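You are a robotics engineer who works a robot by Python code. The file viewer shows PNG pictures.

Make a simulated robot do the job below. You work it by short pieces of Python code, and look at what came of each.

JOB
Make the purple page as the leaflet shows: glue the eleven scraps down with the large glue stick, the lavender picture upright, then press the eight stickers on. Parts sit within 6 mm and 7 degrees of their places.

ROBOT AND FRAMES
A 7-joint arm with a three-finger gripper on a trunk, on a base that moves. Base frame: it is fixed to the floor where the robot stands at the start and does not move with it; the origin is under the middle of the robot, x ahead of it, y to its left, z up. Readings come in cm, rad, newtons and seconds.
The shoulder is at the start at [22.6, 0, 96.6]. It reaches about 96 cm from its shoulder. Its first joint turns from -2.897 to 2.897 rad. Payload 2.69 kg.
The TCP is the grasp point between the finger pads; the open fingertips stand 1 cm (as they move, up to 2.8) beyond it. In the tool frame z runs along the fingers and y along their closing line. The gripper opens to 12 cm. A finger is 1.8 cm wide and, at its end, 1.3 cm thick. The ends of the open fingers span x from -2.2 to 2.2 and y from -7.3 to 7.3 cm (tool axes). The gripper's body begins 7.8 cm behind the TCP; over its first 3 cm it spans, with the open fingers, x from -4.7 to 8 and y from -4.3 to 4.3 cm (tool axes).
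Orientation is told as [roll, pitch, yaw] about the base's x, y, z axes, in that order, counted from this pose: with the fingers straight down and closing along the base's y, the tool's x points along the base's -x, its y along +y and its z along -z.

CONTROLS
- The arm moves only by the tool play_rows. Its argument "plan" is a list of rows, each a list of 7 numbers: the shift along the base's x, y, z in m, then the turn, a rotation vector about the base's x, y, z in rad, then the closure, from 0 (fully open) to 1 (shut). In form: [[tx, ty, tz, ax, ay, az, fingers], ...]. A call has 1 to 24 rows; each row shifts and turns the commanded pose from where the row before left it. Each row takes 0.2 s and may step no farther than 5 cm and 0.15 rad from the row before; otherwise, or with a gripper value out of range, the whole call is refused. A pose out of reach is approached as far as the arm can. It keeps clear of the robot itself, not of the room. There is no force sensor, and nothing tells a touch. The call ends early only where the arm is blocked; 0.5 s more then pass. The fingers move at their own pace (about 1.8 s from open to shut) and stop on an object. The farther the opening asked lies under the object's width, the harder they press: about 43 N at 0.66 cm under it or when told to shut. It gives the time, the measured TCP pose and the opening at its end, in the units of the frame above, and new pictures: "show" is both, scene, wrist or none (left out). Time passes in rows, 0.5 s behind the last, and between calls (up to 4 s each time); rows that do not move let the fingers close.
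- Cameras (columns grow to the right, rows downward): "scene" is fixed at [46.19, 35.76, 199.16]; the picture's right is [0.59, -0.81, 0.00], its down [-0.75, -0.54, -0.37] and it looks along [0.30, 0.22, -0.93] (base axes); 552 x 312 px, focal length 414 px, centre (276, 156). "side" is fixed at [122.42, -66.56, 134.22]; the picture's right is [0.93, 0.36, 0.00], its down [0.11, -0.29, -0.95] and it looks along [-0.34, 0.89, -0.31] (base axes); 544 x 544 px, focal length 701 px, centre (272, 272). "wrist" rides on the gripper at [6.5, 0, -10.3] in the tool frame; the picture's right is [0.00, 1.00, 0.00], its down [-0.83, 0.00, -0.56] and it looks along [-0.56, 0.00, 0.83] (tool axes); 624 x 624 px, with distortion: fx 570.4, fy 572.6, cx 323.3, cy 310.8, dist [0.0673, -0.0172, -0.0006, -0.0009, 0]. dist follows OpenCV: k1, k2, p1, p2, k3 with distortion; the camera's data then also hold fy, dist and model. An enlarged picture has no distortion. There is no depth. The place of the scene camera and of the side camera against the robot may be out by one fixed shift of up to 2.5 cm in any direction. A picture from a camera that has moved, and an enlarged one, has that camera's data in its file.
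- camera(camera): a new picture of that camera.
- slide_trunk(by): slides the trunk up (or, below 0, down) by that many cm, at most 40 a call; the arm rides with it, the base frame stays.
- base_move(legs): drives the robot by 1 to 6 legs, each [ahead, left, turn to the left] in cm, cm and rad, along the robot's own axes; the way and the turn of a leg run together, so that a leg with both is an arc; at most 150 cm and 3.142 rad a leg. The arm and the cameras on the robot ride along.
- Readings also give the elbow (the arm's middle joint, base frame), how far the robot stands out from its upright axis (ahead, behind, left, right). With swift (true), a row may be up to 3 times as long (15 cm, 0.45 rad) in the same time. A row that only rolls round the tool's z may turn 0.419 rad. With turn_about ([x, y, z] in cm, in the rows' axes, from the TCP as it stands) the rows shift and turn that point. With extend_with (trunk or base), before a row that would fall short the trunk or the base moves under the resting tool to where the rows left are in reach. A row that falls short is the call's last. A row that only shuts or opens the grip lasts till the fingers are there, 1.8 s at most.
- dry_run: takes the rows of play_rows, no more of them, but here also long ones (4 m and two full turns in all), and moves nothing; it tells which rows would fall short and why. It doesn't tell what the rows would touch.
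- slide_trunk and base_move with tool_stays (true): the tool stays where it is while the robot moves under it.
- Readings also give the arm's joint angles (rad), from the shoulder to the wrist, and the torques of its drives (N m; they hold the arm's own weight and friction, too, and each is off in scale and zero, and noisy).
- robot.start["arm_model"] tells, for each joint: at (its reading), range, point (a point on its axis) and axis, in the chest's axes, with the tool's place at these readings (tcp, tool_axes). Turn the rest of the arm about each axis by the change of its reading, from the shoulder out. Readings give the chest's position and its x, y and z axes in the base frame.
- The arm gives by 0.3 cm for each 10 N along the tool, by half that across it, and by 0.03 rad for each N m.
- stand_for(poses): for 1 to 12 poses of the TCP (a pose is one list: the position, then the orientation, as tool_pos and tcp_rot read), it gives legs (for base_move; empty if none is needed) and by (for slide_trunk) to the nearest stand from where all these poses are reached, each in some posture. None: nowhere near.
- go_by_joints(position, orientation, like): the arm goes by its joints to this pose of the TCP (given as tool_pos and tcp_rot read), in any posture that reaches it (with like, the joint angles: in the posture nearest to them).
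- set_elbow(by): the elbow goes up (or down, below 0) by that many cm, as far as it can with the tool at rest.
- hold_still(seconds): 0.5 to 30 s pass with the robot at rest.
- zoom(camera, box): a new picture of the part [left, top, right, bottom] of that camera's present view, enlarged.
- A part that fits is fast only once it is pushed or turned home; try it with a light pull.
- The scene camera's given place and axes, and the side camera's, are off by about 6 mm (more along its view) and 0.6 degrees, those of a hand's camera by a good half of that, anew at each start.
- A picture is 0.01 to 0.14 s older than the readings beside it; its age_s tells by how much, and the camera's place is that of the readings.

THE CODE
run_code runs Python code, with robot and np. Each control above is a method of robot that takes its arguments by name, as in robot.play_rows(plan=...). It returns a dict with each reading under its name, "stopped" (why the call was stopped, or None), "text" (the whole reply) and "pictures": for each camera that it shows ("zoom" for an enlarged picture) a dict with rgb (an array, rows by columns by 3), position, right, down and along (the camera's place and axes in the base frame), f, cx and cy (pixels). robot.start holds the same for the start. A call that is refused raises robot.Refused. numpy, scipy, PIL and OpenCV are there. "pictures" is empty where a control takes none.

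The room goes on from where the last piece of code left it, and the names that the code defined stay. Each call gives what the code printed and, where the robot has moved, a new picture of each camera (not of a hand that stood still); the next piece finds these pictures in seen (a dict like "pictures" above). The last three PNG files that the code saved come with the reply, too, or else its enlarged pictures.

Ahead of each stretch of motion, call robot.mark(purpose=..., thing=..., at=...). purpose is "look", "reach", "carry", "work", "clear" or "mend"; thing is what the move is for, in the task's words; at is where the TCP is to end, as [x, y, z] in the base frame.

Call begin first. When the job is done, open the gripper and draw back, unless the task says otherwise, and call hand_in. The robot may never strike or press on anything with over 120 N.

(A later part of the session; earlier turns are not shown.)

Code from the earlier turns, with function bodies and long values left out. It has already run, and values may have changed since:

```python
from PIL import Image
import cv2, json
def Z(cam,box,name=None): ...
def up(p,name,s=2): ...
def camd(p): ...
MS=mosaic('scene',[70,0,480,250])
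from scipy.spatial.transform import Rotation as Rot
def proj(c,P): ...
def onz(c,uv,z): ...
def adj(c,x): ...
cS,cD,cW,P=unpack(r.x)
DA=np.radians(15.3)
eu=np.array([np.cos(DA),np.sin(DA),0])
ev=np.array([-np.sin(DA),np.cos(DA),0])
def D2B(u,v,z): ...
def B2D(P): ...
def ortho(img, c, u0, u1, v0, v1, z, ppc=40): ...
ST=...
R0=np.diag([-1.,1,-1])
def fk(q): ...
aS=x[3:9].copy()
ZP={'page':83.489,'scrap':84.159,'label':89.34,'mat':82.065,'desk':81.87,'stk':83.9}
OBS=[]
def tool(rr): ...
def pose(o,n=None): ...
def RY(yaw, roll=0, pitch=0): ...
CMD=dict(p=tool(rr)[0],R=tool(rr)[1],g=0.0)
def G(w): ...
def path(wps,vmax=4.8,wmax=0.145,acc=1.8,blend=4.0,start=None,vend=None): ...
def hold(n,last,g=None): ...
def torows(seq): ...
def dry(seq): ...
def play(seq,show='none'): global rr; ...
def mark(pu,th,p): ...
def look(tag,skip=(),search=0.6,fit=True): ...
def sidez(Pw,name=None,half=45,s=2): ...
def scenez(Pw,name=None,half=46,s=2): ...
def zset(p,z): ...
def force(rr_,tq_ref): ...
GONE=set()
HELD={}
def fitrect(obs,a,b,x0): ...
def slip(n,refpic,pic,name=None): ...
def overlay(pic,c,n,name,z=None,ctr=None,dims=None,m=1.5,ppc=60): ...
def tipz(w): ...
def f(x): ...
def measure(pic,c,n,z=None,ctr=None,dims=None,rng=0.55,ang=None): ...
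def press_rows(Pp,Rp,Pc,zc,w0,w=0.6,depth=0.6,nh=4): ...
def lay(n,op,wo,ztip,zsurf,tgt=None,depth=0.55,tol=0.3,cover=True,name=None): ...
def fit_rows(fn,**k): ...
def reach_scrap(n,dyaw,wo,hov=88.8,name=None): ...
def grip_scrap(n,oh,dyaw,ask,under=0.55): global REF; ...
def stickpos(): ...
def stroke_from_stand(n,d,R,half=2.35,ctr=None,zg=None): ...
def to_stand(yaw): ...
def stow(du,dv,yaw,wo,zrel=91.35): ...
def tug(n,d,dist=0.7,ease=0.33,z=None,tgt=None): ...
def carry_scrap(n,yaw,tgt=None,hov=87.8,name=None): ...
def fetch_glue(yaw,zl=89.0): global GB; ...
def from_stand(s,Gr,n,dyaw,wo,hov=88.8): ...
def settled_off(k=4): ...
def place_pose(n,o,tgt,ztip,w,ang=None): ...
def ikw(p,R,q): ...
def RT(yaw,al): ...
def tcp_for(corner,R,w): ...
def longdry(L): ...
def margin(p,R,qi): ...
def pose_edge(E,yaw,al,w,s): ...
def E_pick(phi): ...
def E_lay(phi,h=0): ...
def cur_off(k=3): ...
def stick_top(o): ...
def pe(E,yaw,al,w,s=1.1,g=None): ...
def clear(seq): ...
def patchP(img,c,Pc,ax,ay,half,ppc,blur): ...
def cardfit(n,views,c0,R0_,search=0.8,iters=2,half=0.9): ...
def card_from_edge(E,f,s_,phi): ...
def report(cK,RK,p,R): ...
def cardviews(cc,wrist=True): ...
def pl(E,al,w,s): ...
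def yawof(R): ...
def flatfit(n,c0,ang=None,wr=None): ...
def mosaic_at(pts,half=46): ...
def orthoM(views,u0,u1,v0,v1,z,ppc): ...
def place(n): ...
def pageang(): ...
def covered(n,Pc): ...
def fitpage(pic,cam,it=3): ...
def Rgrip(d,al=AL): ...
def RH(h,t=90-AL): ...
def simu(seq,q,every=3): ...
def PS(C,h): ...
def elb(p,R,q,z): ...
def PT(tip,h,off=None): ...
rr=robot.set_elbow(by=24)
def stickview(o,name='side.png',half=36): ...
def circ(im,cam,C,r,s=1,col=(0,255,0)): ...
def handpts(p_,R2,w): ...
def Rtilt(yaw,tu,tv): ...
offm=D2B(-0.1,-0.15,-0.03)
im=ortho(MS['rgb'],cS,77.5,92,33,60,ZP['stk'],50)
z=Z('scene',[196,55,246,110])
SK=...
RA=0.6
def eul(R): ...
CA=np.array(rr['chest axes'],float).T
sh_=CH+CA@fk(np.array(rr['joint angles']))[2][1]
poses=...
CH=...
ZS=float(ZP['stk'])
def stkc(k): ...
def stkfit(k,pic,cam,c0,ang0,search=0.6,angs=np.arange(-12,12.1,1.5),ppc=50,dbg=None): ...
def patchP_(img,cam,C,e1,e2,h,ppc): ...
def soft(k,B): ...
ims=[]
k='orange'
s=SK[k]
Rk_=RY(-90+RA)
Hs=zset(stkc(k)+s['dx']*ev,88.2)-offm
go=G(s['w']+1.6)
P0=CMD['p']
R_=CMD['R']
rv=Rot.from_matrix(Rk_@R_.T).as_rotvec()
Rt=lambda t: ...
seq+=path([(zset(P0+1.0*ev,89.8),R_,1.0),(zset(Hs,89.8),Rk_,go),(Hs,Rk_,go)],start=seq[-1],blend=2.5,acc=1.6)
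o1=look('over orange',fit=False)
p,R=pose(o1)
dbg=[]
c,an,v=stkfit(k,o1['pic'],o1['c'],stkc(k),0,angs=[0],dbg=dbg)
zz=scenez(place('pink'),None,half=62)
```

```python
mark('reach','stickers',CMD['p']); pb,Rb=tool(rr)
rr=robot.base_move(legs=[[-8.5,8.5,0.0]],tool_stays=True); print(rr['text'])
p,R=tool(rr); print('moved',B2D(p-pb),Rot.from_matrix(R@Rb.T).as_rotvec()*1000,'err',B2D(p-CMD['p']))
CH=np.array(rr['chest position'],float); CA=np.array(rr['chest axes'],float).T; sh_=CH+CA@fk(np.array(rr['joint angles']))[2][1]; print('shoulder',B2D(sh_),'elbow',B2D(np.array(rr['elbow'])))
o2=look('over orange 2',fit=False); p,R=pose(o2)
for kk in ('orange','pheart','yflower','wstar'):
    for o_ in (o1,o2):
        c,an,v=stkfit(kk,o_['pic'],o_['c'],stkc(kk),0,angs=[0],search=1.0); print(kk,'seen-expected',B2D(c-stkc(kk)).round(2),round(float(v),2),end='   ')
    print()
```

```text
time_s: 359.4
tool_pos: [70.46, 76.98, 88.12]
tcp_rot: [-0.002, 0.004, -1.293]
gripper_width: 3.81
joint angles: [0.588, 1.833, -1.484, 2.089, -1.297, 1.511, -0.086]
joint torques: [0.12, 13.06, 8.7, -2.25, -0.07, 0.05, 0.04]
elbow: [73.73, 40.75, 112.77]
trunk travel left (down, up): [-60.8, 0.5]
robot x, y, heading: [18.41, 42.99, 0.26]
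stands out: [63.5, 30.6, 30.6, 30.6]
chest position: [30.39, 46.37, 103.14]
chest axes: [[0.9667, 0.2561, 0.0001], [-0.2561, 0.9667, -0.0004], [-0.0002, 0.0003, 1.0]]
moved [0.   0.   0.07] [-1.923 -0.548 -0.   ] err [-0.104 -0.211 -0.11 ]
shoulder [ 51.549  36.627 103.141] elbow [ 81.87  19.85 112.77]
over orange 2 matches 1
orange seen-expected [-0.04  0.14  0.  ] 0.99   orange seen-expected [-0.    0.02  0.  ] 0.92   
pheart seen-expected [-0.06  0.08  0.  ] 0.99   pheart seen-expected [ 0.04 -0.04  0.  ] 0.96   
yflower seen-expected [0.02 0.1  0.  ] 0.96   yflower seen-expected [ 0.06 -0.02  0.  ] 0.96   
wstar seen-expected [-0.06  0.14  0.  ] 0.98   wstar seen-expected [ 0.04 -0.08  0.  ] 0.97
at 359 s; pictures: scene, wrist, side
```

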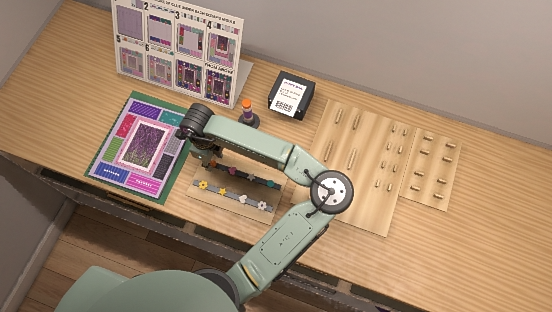

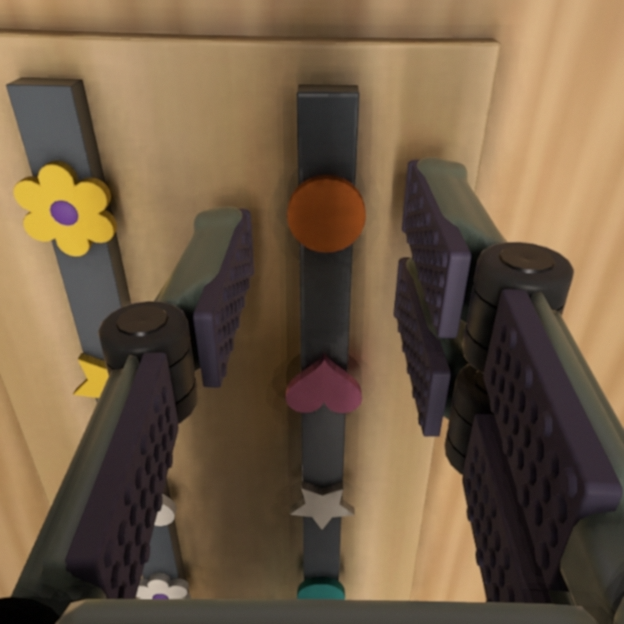

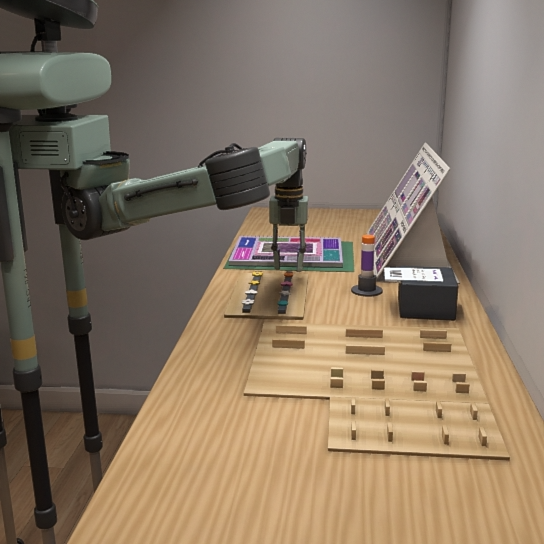

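```python
TH=0.35
def stk_grip(k,oh,under=0.3,sq=0.27):
    s=SK[k]; p,R=pose(oh); dbg=[]
    c,an,v=stkfit(k,oh['pic'],oh['c'],stkc(k),0,angs=[0] if s['w']<2.3 else np.arange(-6,6.1,1.5),dbg=dbg); print('seen-expected',B2D(c-stkc(k)).round(2),an,round(float(v),2))
    if v<0.8 or np.linalg.norm(c-stkc(k))>0.35: Image.fromarray(dbg[0]).save('d.png'); raise RuntimeError('not seen')
    off=p-oh['cmd'][0]; off[2]=0.5*off[2]+0.5*offm[2]
    Pg=zset(c+s['dx']*ev,ZS-TH-under+tipz(s['w']))-off; Rg=RY(-90+RA); go=CMD['g']
    play(path([(Pg,Rg,go)],acc=0.9)+hold(3,(Pg,Rg,G(s['w']-sq))))
    o=look('grip '+k,fit=False); p,R=pose(o); GONE.add(k)
    c,an,v=stkfit(k,o['pic'],o['c'],stkc(k),0,angs=[0] if s['w']<2.3 else np.arange(-9,9.1,1.5),dbg=dbg)
    HELD[k]=dict(c=(c-p)@R,R=R.T@RY(RA+an),w=rr['gripper_width']); print('in tool',HELD[k]['c'].round(2),'turn',an,round(float(v),2),'w',rr['gripper_width'],'tcp',B2D(p).round(2))
    Image.fromarray(np.vstack(dbg)).save('d.png')
    if rr['gripper_width']<s['w']-sq+0.07: raise RuntimeError('no grip')
    return o
offm=D2B(-0.1,-0.18,-0.08)
og=stk_grip('orange',o2)
s_=sidez(stkc('orange')+[0,0,1],'side.png',half=20)
```

```text
seen-expected [-0.    0.02  0.  ] 0 0.92
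t 361.5 at [88.329 55.893 86.14 ] err [-0.004 -0.151 -0.075] [3. 5. 0.] w 2.18 q [ 0.58  1.81 -1.53  2.1  -1.34  1.48 -0.07] stop None
grip orange matches 1
in tool [-0.06  0.01  2.13] turn 0 0.86 w 2.18 tcp [88.28 55.87 86.16]
at 362 s; pictures: scene, wrist, side, d.png, side.png
```

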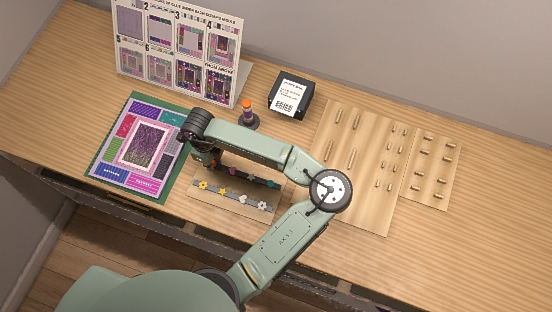

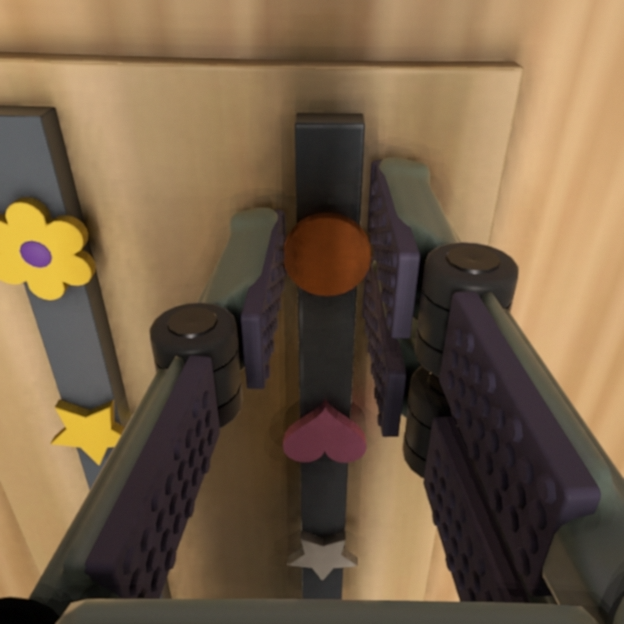

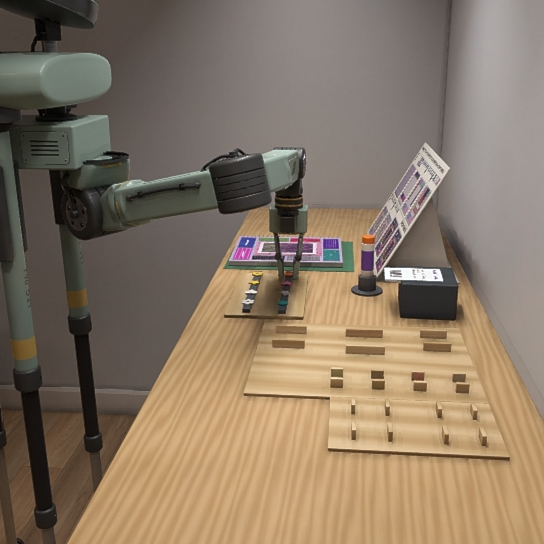

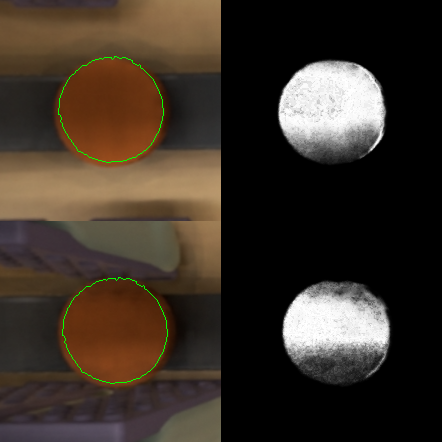

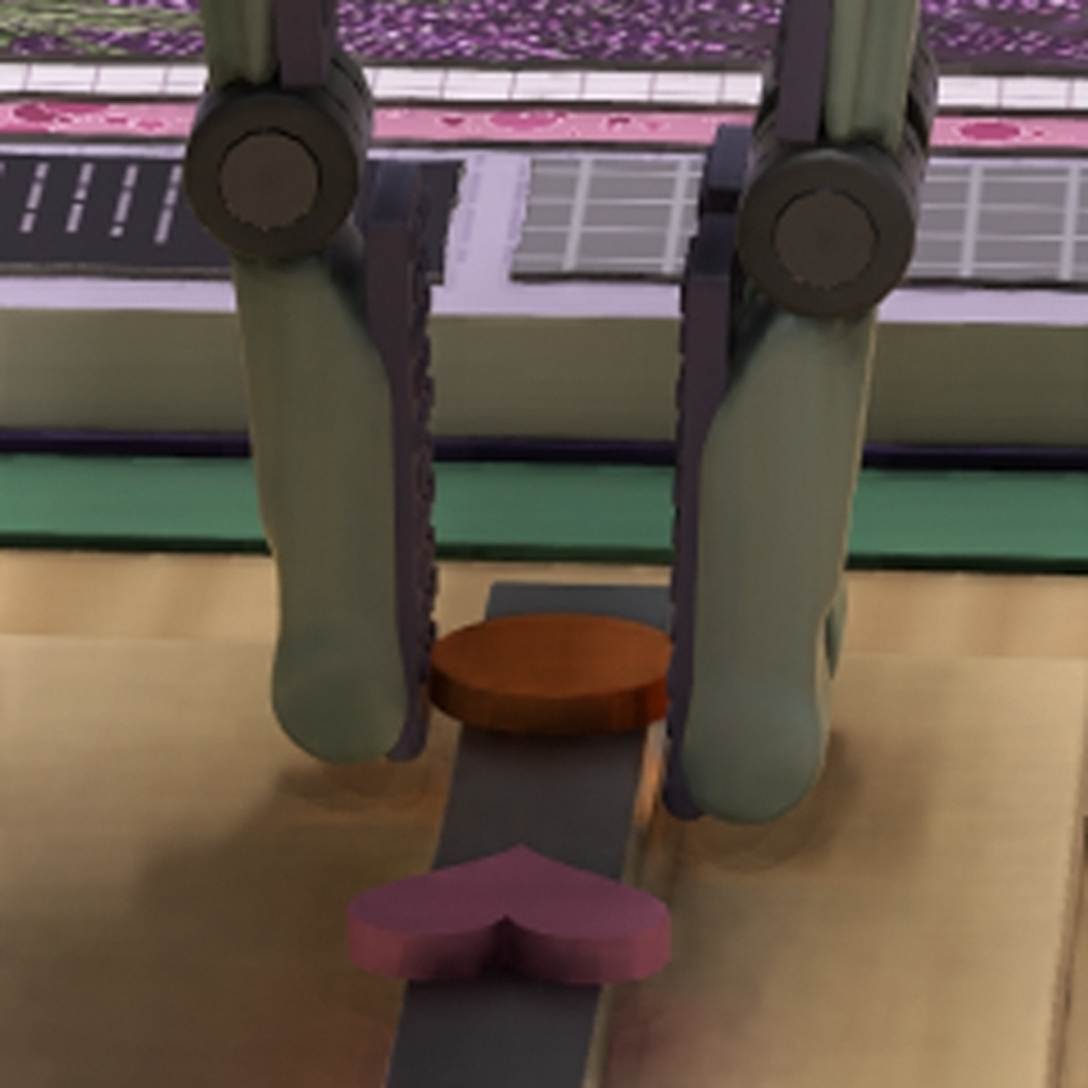

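```python
ZSC=ZP['page']+0.12
def stk_pose(k,tgt,z):
    h=HELD[k]; Rd=RY(90+pageang())@h['R'].T; Rd=RY(yawof(Rd)); return zset(tgt-Rd@h['c'],z),Rd
def stk_carry(k):
    s=SK[k]; tgt=place(s['on']); H,Rd=stk_pose(k,tgt,87.5); H=H-offm; P0=CMD['p']; R_=CMD['R']; g=CMD['g']
    rv=Rot.from_matrix(Rd@R_.T).as_rotvec(); Rt=lambda t: Rot.from_rotvec(rv*t).as_matrix()@R_
    seq=path([(zset(P0,88.9),R_,g),(zset(H,89.2),Rd,g),(H,Rd,g)],blend=2.5,vmax=4.6,acc=1.3)
    if 'every row' not in dry(seq): raise RuntimeError('reach')
    mark('carry',s['name'],zset(H,86.5)); play(seq)
    o=look(k+' over page',fit=False); p,R=pose(o); dbg=[]
    if rr['gripper_width']<HELD[k]['w']-0.12: raise RuntimeError('lost')
    c0=p+R@HELD[k]['c']; a0=yawof(R@HELD[k]['R'])-RA
    c,an,v=stkfit(k,o['pic'],o['c'],c0,a0,angs=[0] if s['w']<2.3 else np.arange(-9,9.1,1.5),dbg=dbg); Image.fromarray(dbg[0]).save('d.png')
    print('in hand moved',((c-c0)@R).round(2),'turn %.1f'%(an-a0),round(float(v),2),'off',B2D(p-CMD['p']).round(2))
    if v<0.7 or np.linalg.norm(c-c0)>0.25 or abs(an-a0)>3.1: raise RuntimeError('slipped?')
    return o
op=stk_carry('orange')
s_=sidez(place('green')+[0,0,1.5],'side.png',half=22)
```

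```text
16 rows: every row is in reach
t 365.1 at [81.712 86.39  87.55 ] err [-0.088 -0.272 -0.03 ] [-4.  6.  3.] w 2.18 q [-0.31  1.74 -1.55  1.43 -1.4   1.61 -1.43] stop None
orange over page matches 0
in hand moved [-0.    0.02 -0.  ] turn 0.0 0.91 off [-0.12 -0.21  0.01]
at 365 s; pictures: scene, wrist, side, d.png, side.png
```

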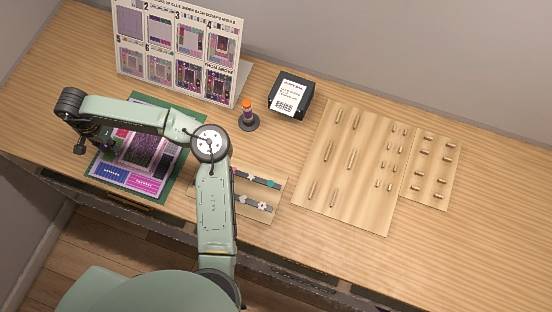

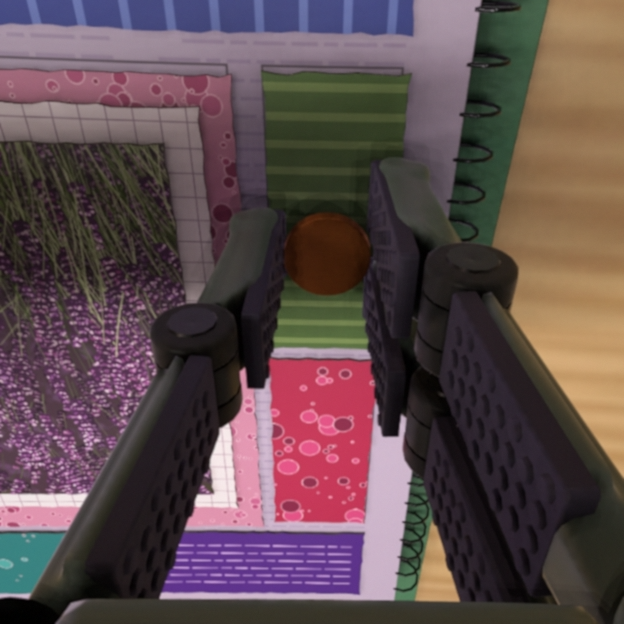

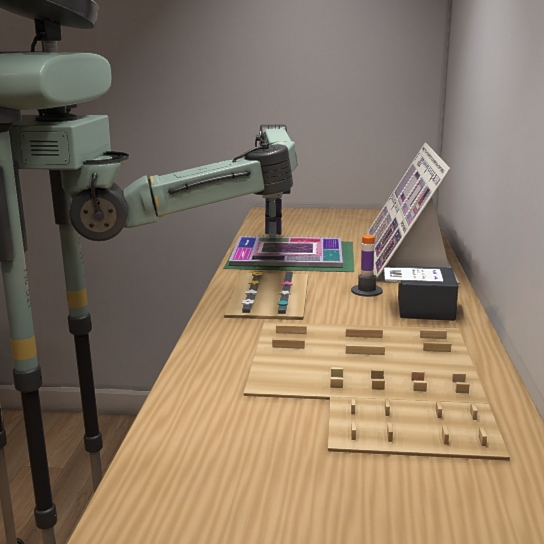

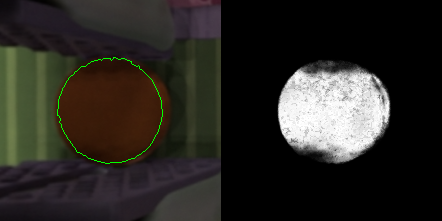

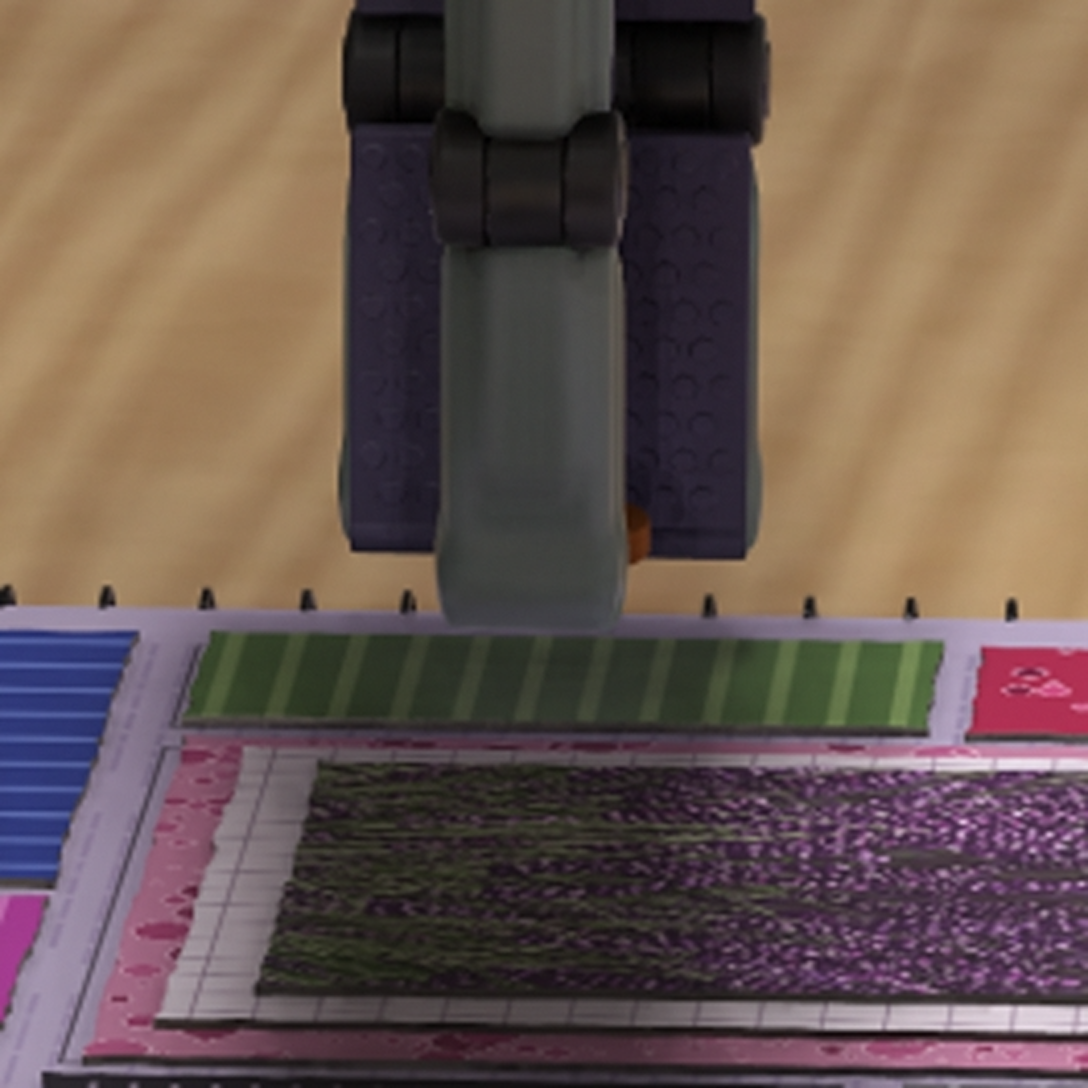

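```python
SOFF={'green':(0.08,0),'red':(0,-0.06),'purple':(0,-0.05)}
def stk_where(k,o,dbg=None):
    s=SK[k]; c0=zset(place(s['on']),ZSC+TH); a0=90+pageang()-RA
    c,an,v=stkfit(k,o['pic'],o['c'],c0,a0,angs=[0] if s['w']<2.3 else np.arange(-12,12.1,1.5),dbg=dbg)
    print(k,'off place',B2D(c-c0).round(2)[:2],'turn %.1f'%(an-a0),'score %.2f'%v); return c,an-a0,v
def stk_lay(k,op,depth=0.6):
    s=SK[k]; tgt=place(s['on'])+D2B(*SOFF.get(s['on'],(0,0)),0); w=rr['gripper_width']; gc=CMD['g']; wo=s['w']+1.1
    off=0.5*(pose(op)[0]-op['cmd'][0])+0.5*offm
    Pp,Rp=stk_pose(k,tgt,ZSC+0.06+tipz(w)); Pp=Pp-off
    play(path([(Pp,Rp,gc)],acc=0.6)+hold(1,(Pp,Rp,gc))+hold(2,(Pp,Rp,G(wo))))
    o=look(k+' set',fit=False); dbg=[]; c,an,v=stk_where(k,o,dbg); Image.fromarray(dbg[0]).save('d.png')
    if v<0.7 or np.linalg.norm((c-tgt)[:2])>0.33 or abs(an)>4: raise RuntimeError('not true')
    return stk_press(k,o,c,depth)
def stk_press(k,o,c,depth=0.6):
    Pp,Rp,go=CMD['p'],CMD['R'],CMD['g']; off=pose(o)[0]-o['cmd'][0]; off[2]=0.5*off[2]+0.5*offm[2]
    Pc=c-off; zc=ZSC+TH+2.66-off[2]; g=G(0.3); top=zc+0.75
    seq=[(zset(Pp,top-0.3),Rp,go),(zset(Pp,top),Rp,g),(zset((Pp+Pc)/2,top),Rp,g),(zset(Pc,top-0.1),Rp,g),(zset(Pc,zc+0.3),Rp,g),(zset(Pc,zc-0.4*depth),Rp,g)]+[(zset(Pc,zc-depth),Rp,g)]*4
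    tq0=np.array(rr['joint torques']); mark('work','press the %s on'%SK[k]['name'],seq[-1][0]); play(seq)
    J,d=force(rr,tq0); print('press N %.1f'%(-(J[1:4,2]@d[1:4])/(J[1:4,2]@J[1:4,2])))
    return look(k+' pressed',fit=False)
o=stk_lay('orange',op)
s_=sidez(place('green')+[0,0,1.0],'side.png',half=22)
```

```text
t 366.6 at [81.725 86.438 86.57 ] err [-0.166 -0.24   0.041] [-4.  6.  3.] w 3.24 q [-0.31  1.72 -1.56  1.44 -1.42  1.6  -1.43] stop None
orange set matches 0
orange off place [ 0.06 -0.02] turn 0.0 score 0.99
t 368.7 at [81.746 86.402 86.66 ] err [-0.194 -0.283  0.552] [3. 4. 3.] w 0.0 q [-0.31  1.72 -1.56  1.44 -1.42  1.6  -1.43] stop None
press N 10.7
orange pressed matches 0
at 369 s; pictures: scene, wrist, side, d.png, side.png
```

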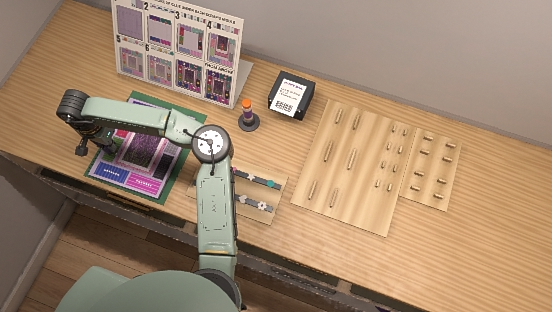

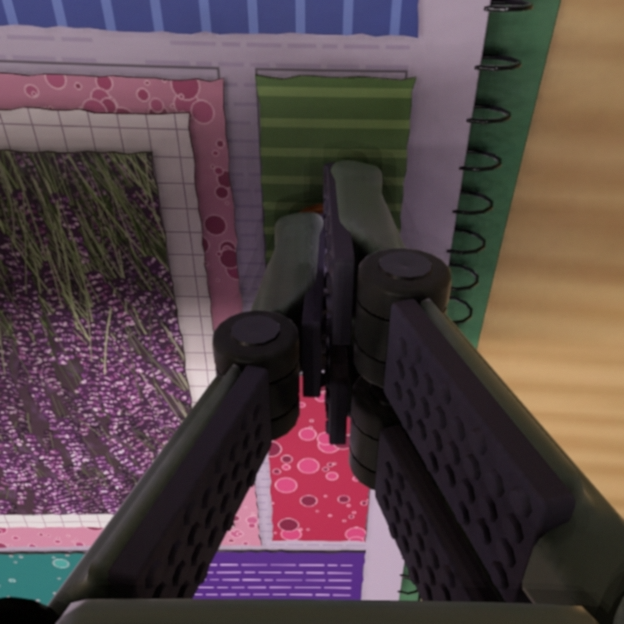

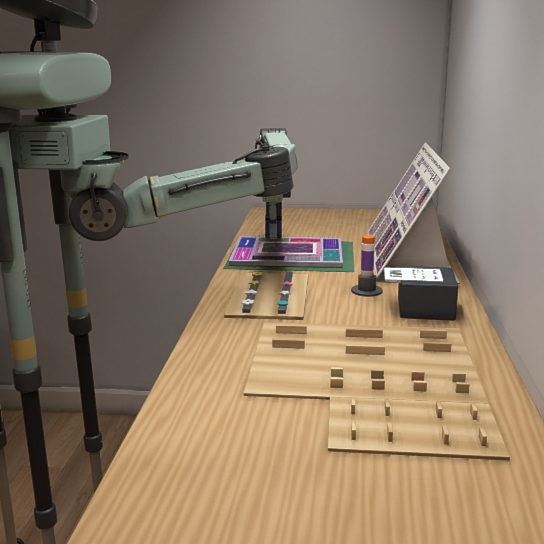

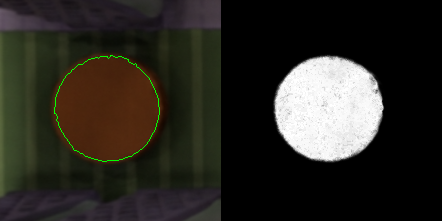

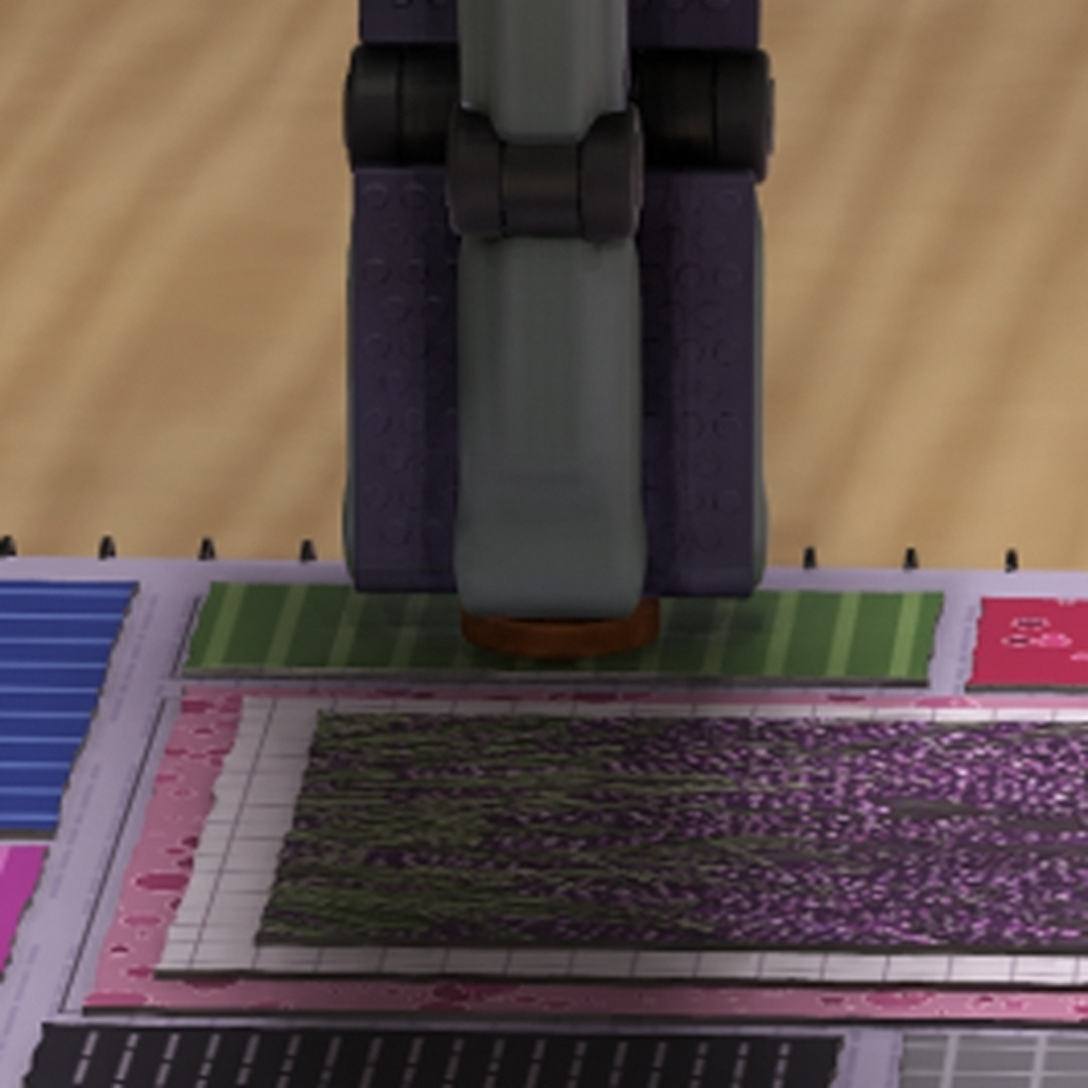

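```python
P0=CMD['p'].copy(); R_=CMD['R']; yv=R_[:,1]; go=G(3.0); zl=ZSC+0.07+tipz(3.0)
seq=[(zset(P0,87.15),R_,CMD['g']),(zset(P0,87.35),R_,go),(zset(P0,87.35),R_,go),(zset(P0,87.1),R_,go),(zset(P0,zl),R_,go)]
mark('work','try the orange dot sticker with a light push',zset(P0,zl)+0.6*yv); play(seq); tq0=np.array(rr['joint torques'])
oa=look('orange before nudge',fit=False); ca,_,_=stk_where('orange',oa); ya=((ca-pose(oa)[0])@pose(oa)[1])[1]; gap=rr['gripper_width']/2+ya-1.1; print('gap',gap)
Pn=zset(P0,zl)+(gap+0.22)*yv
play([((zset(P0,zl)+Pn)/2,R_,go),(Pn,R_,go)])
ob=look('orange nudged',fit=False); cb,_,_=stk_where('orange',ob); yb=((cb-pose(ob)[0])@pose(ob)[1])[1]; print('gap',rr['gripper_width']/2+yb-1.1,'hand moved',B2D(pose(ob)[0]-pose(oa)[0]),'asked',gap+0.22)
J,d=force(rr,tq0); print('F',B2D(-np.linalg.lstsq(J[:6],d[:6],rcond=None)[0]))
for o_,c_ in((oa,ca),(ob,cb)):
    m=measure(o_['pic'],o_['c'],'green',rng=0.3); print('sticker - green',(B2D(c_-place('green'))[:2]-m[:2]).round(2))
Image.fromarray(np.hstack([cv2.resize(x['pic']['rgb'][40:400,170:490],None,fx=2.5,fy=2.5,interpolation=cv2.INTER_CUBIC) for x in(oa,ob)])).save('d.png')
```

```text
t 370.1 at [81.837 86.429 86.44 ] err [-0.104 -0.256 -0.096] [-3.  1.  3.] w 2.99 q [-0.31  1.72 -1.57  1.44 -1.42  1.6  -1.43] stop None
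orange before nudge matches 0
orange off place [ 0.02 -0.08] turn 0.0 score 0.99
gap 0.3838640035850811
t 370.8 at [81.823 87.023 86.7  ] err [-0.101 -0.265  0.164] [-4.  1.  3.] w 2.99 q [-0.33  1.72 -1.57  1.41 -1.42  1.6  -1.44] stop None
orange nudged matches 0
orange off place [0.16 0.22] turn 0.0 score 0.96
gap 0.04203888027205904 hand moved [-0.007  0.644  0.117] asked 0.6038640035850811
F [-0.245  0.229 -1.247]
green off: du 0.05 dv 0.07 cm, 0.0 deg (inliers 30/44)
sticker - green [-0.03 -0.15]
green off: du 0.21 dv 0.18 cm, 0.3 deg (inliers 40/43)
sticker - green [-0.05  0.05]
at 371 s; pictures: scene, wrist, side, d.png
```

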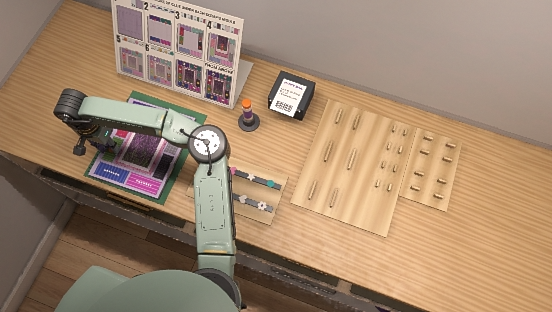

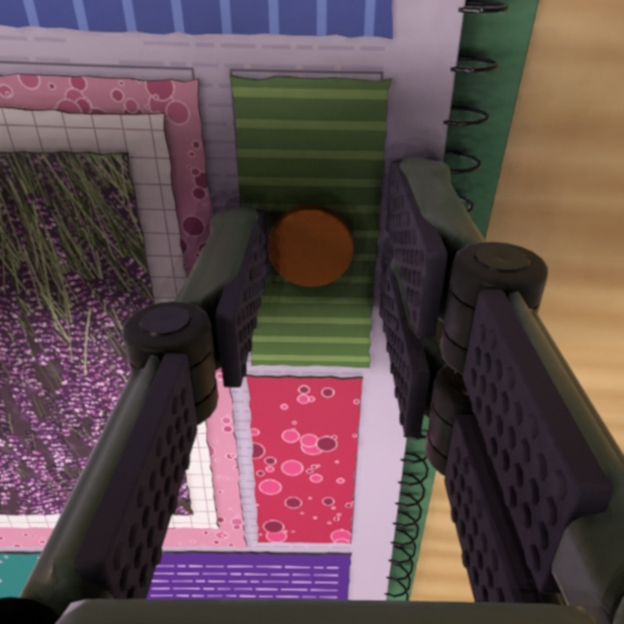

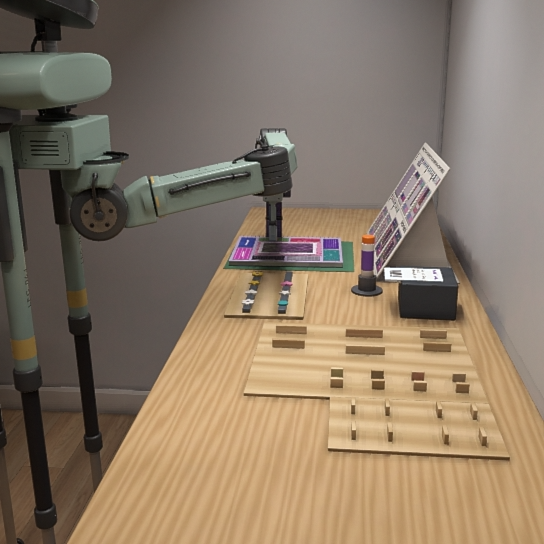

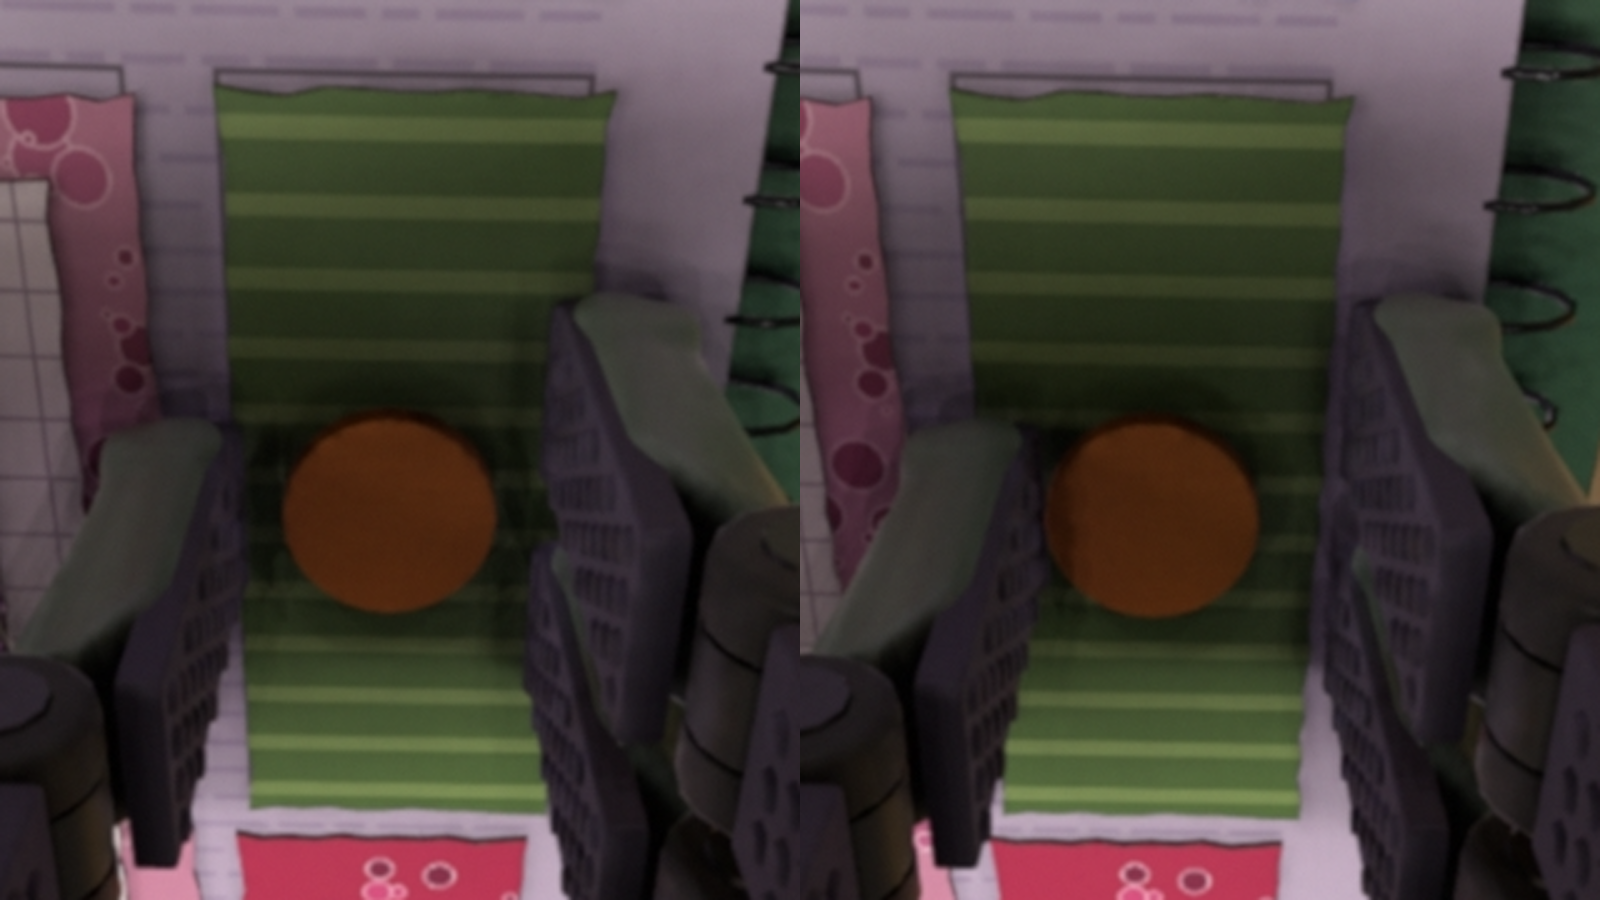

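```python
def rel(k,o_,scr=None):
    """sticker against its scrap's own edges, in one wrist picture"""
    n=SK[k]['on']; c0=zset(place(n),ZSC+TH); a0=90+pageang()-RA
    c,an,v=stkfit(k,o_['pic'],o_['c'],c0,a0,angs=[0] if SK[k]['w']<2.3 else np.arange(-12,12.1,1.5),ppc=50)
    m=measure(o_['pic'],o_['c'],n,rng=0.35); return (B2D(c-c0)[:2]-m[:2]).round(3),an-a0-m[2]
for o_ in OBS[-5:]:
    if 'set' in o_['tag'] or 'nudge' in o_['tag']: print(o_['tag'],rel('orange',o_),B2D(pose(o_)[0]).round(2))
ims=[ortho(o_['pic']['rgb'],o_['c'],77,87,83.5,89.5,ZSC+TH,80) for o_ in OBS[-5:] if 'set' in o_['tag'] or 'nudge' in o_['tag']]
Image.fromarray(np.clip(np.hstack(ims)*1.8,0,255).astype(np.uint8)).save('d.png')
z1=Z('scene',[112,38,186,100]); up(z1,'leaf.png',3)
```

```text
green off: du 0.10 dv 0.10 cm, -0.1 deg (inliers 32/43)
orange set (array([-0.036, -0.12 ]), np.float64(0.11428661608244159)) [81.77 86.46 86.56]
green off: du 0.05 dv 0.06 cm, -0.1 deg (inliers 27/42)
orange before nudge (array([-0.033, -0.142]), np.float64(0.05729547328948022)) [81.82 86.43 86.51]
green off: du 0.20 dv 0.18 cm, 0.3 deg (inliers 38/43)
orange nudged (array([-0.044,  0.041]), np.float64(-0.2868537375333736)) [81.81 87.07 86.63]
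at 371 s; pictures: d.png, leaf.png
```

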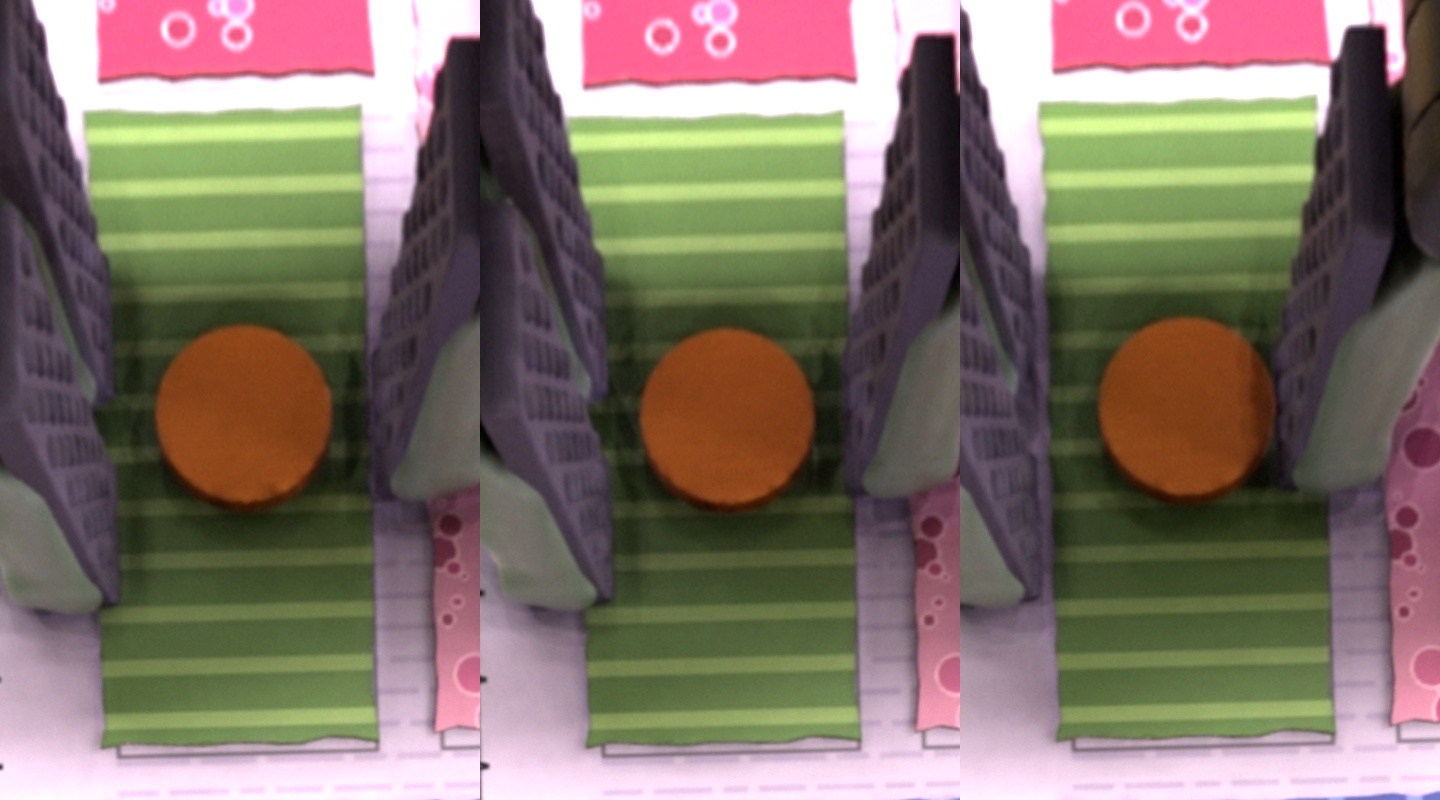

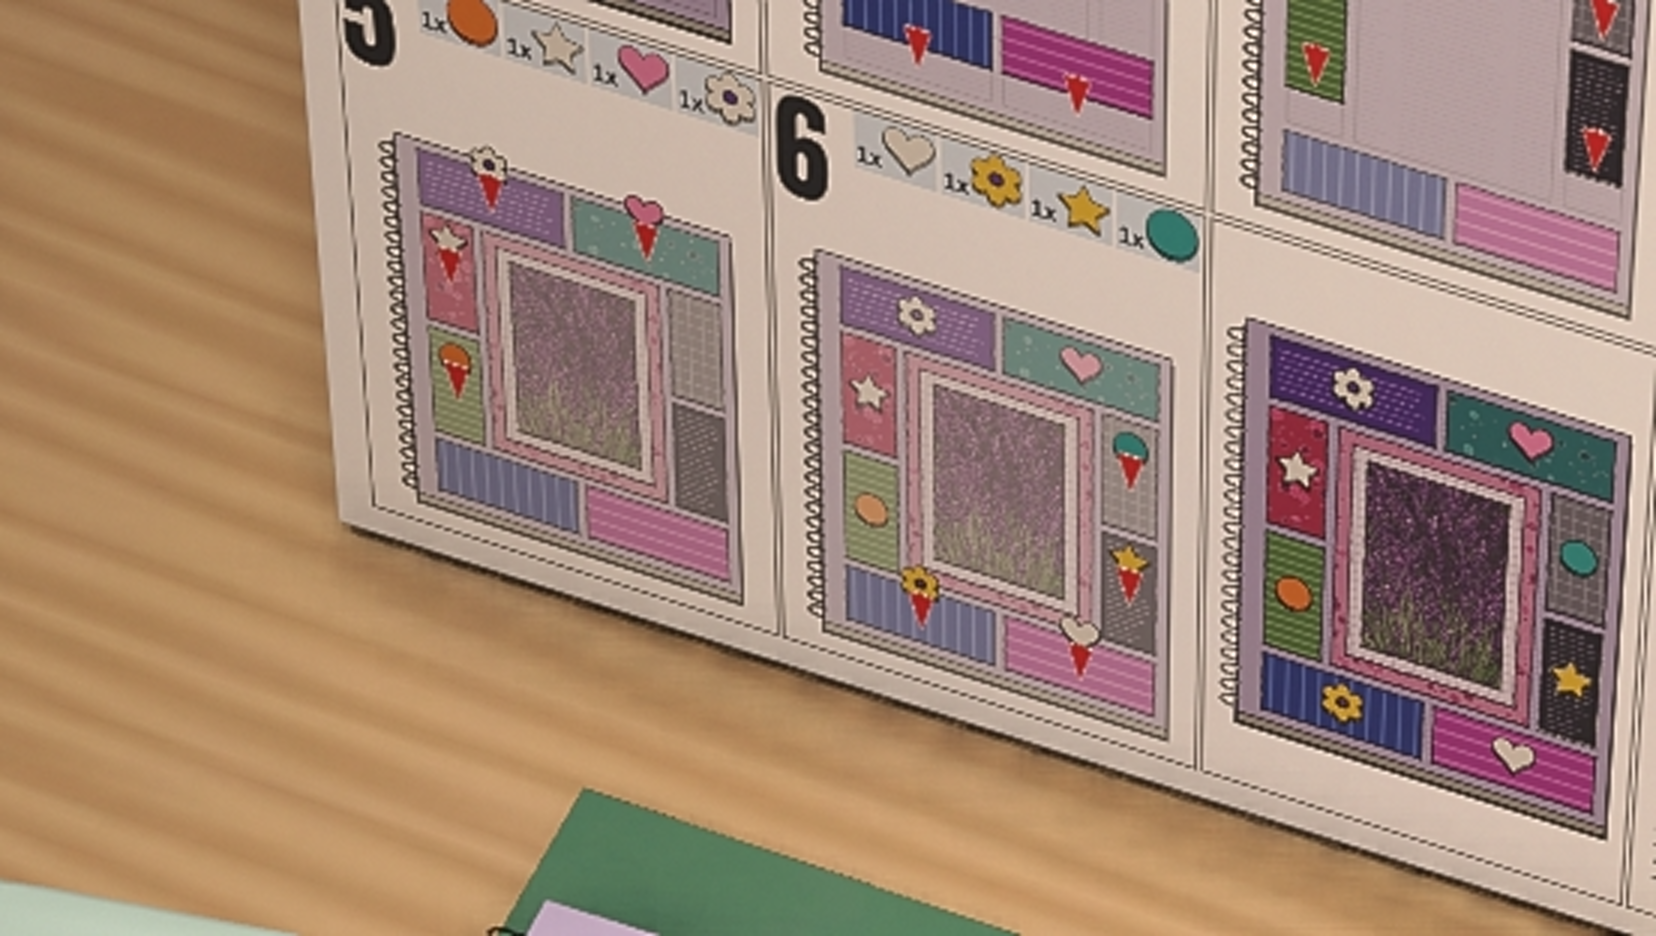

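```python
def play(seq,show='none',tol=1.0):
    global rr
    while seq:
        part,seq=seq[:24],seq[24:]
        rr=robot.play_rows(plan=torows(part),show=show if not seq else 'none')
        CMD.update(p=part[-1][0],R=part[-1][1],g=part[-1][2])
        p,R=tool(rr); e=B2D(p-CMD['p'])
        print('t %.1f at'%rr['time_s'],B2D(p),'err',e,(Rot.from_matrix(R@CMD['R'].T).as_rotvec()*1000).round(0),'w',rr['gripper_width'],'q',np.array(rr['joint angles']).round(2),'stop',rr['stopped'])
        if rr['stopped'] or np.linalg.norm(e)>tol:
            print(rr['text']); CMD.update(p=p,R=R); raise RuntimeError('stopped')
    return rr
k='orange'; R_=CMD['R']; yv=R_[:,1]; Pc=zset(CMD['p']-0.40*yv,ZSC+0.02+tipz(2.2)); gc=G(1.93)
mark('mend','orange dot sticker',Pc)
play([(Pc,R_,CMD['g']),(Pc,R_,CMD['g'])]+hold(2,(Pc,R_,gc))+[(Pc+[0,0,z],R_,gc) for z in(0.3,1.0,1.7,2.0)])
o=look('orange lifted',fit=False); p,R=pose(o); dbg=[]
c,an,v=stkfit(k,o['pic'],o['c'],p+R@np.array([0,0,2.42]),90,angs=[0],dbg=dbg); print('in tool',((c-p)@R).round(2),v)
s_=sidez(place('green')+[0,0,1.5],'side.png',half=22)
```

```text
t 373.3 at [81.78  86.714 88.29 ] err [-0.155 -0.175 -0.162] [-2.  2.  3.] w 2.17 q [-0.32  1.75 -1.55  1.42 -1.4   1.62 -1.44] stop None
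orange lifted matches 0
in tool [0.04 0.04 2.42] 0.91956955
at 373 s; pictures: scene, wrist, side, side.png
```

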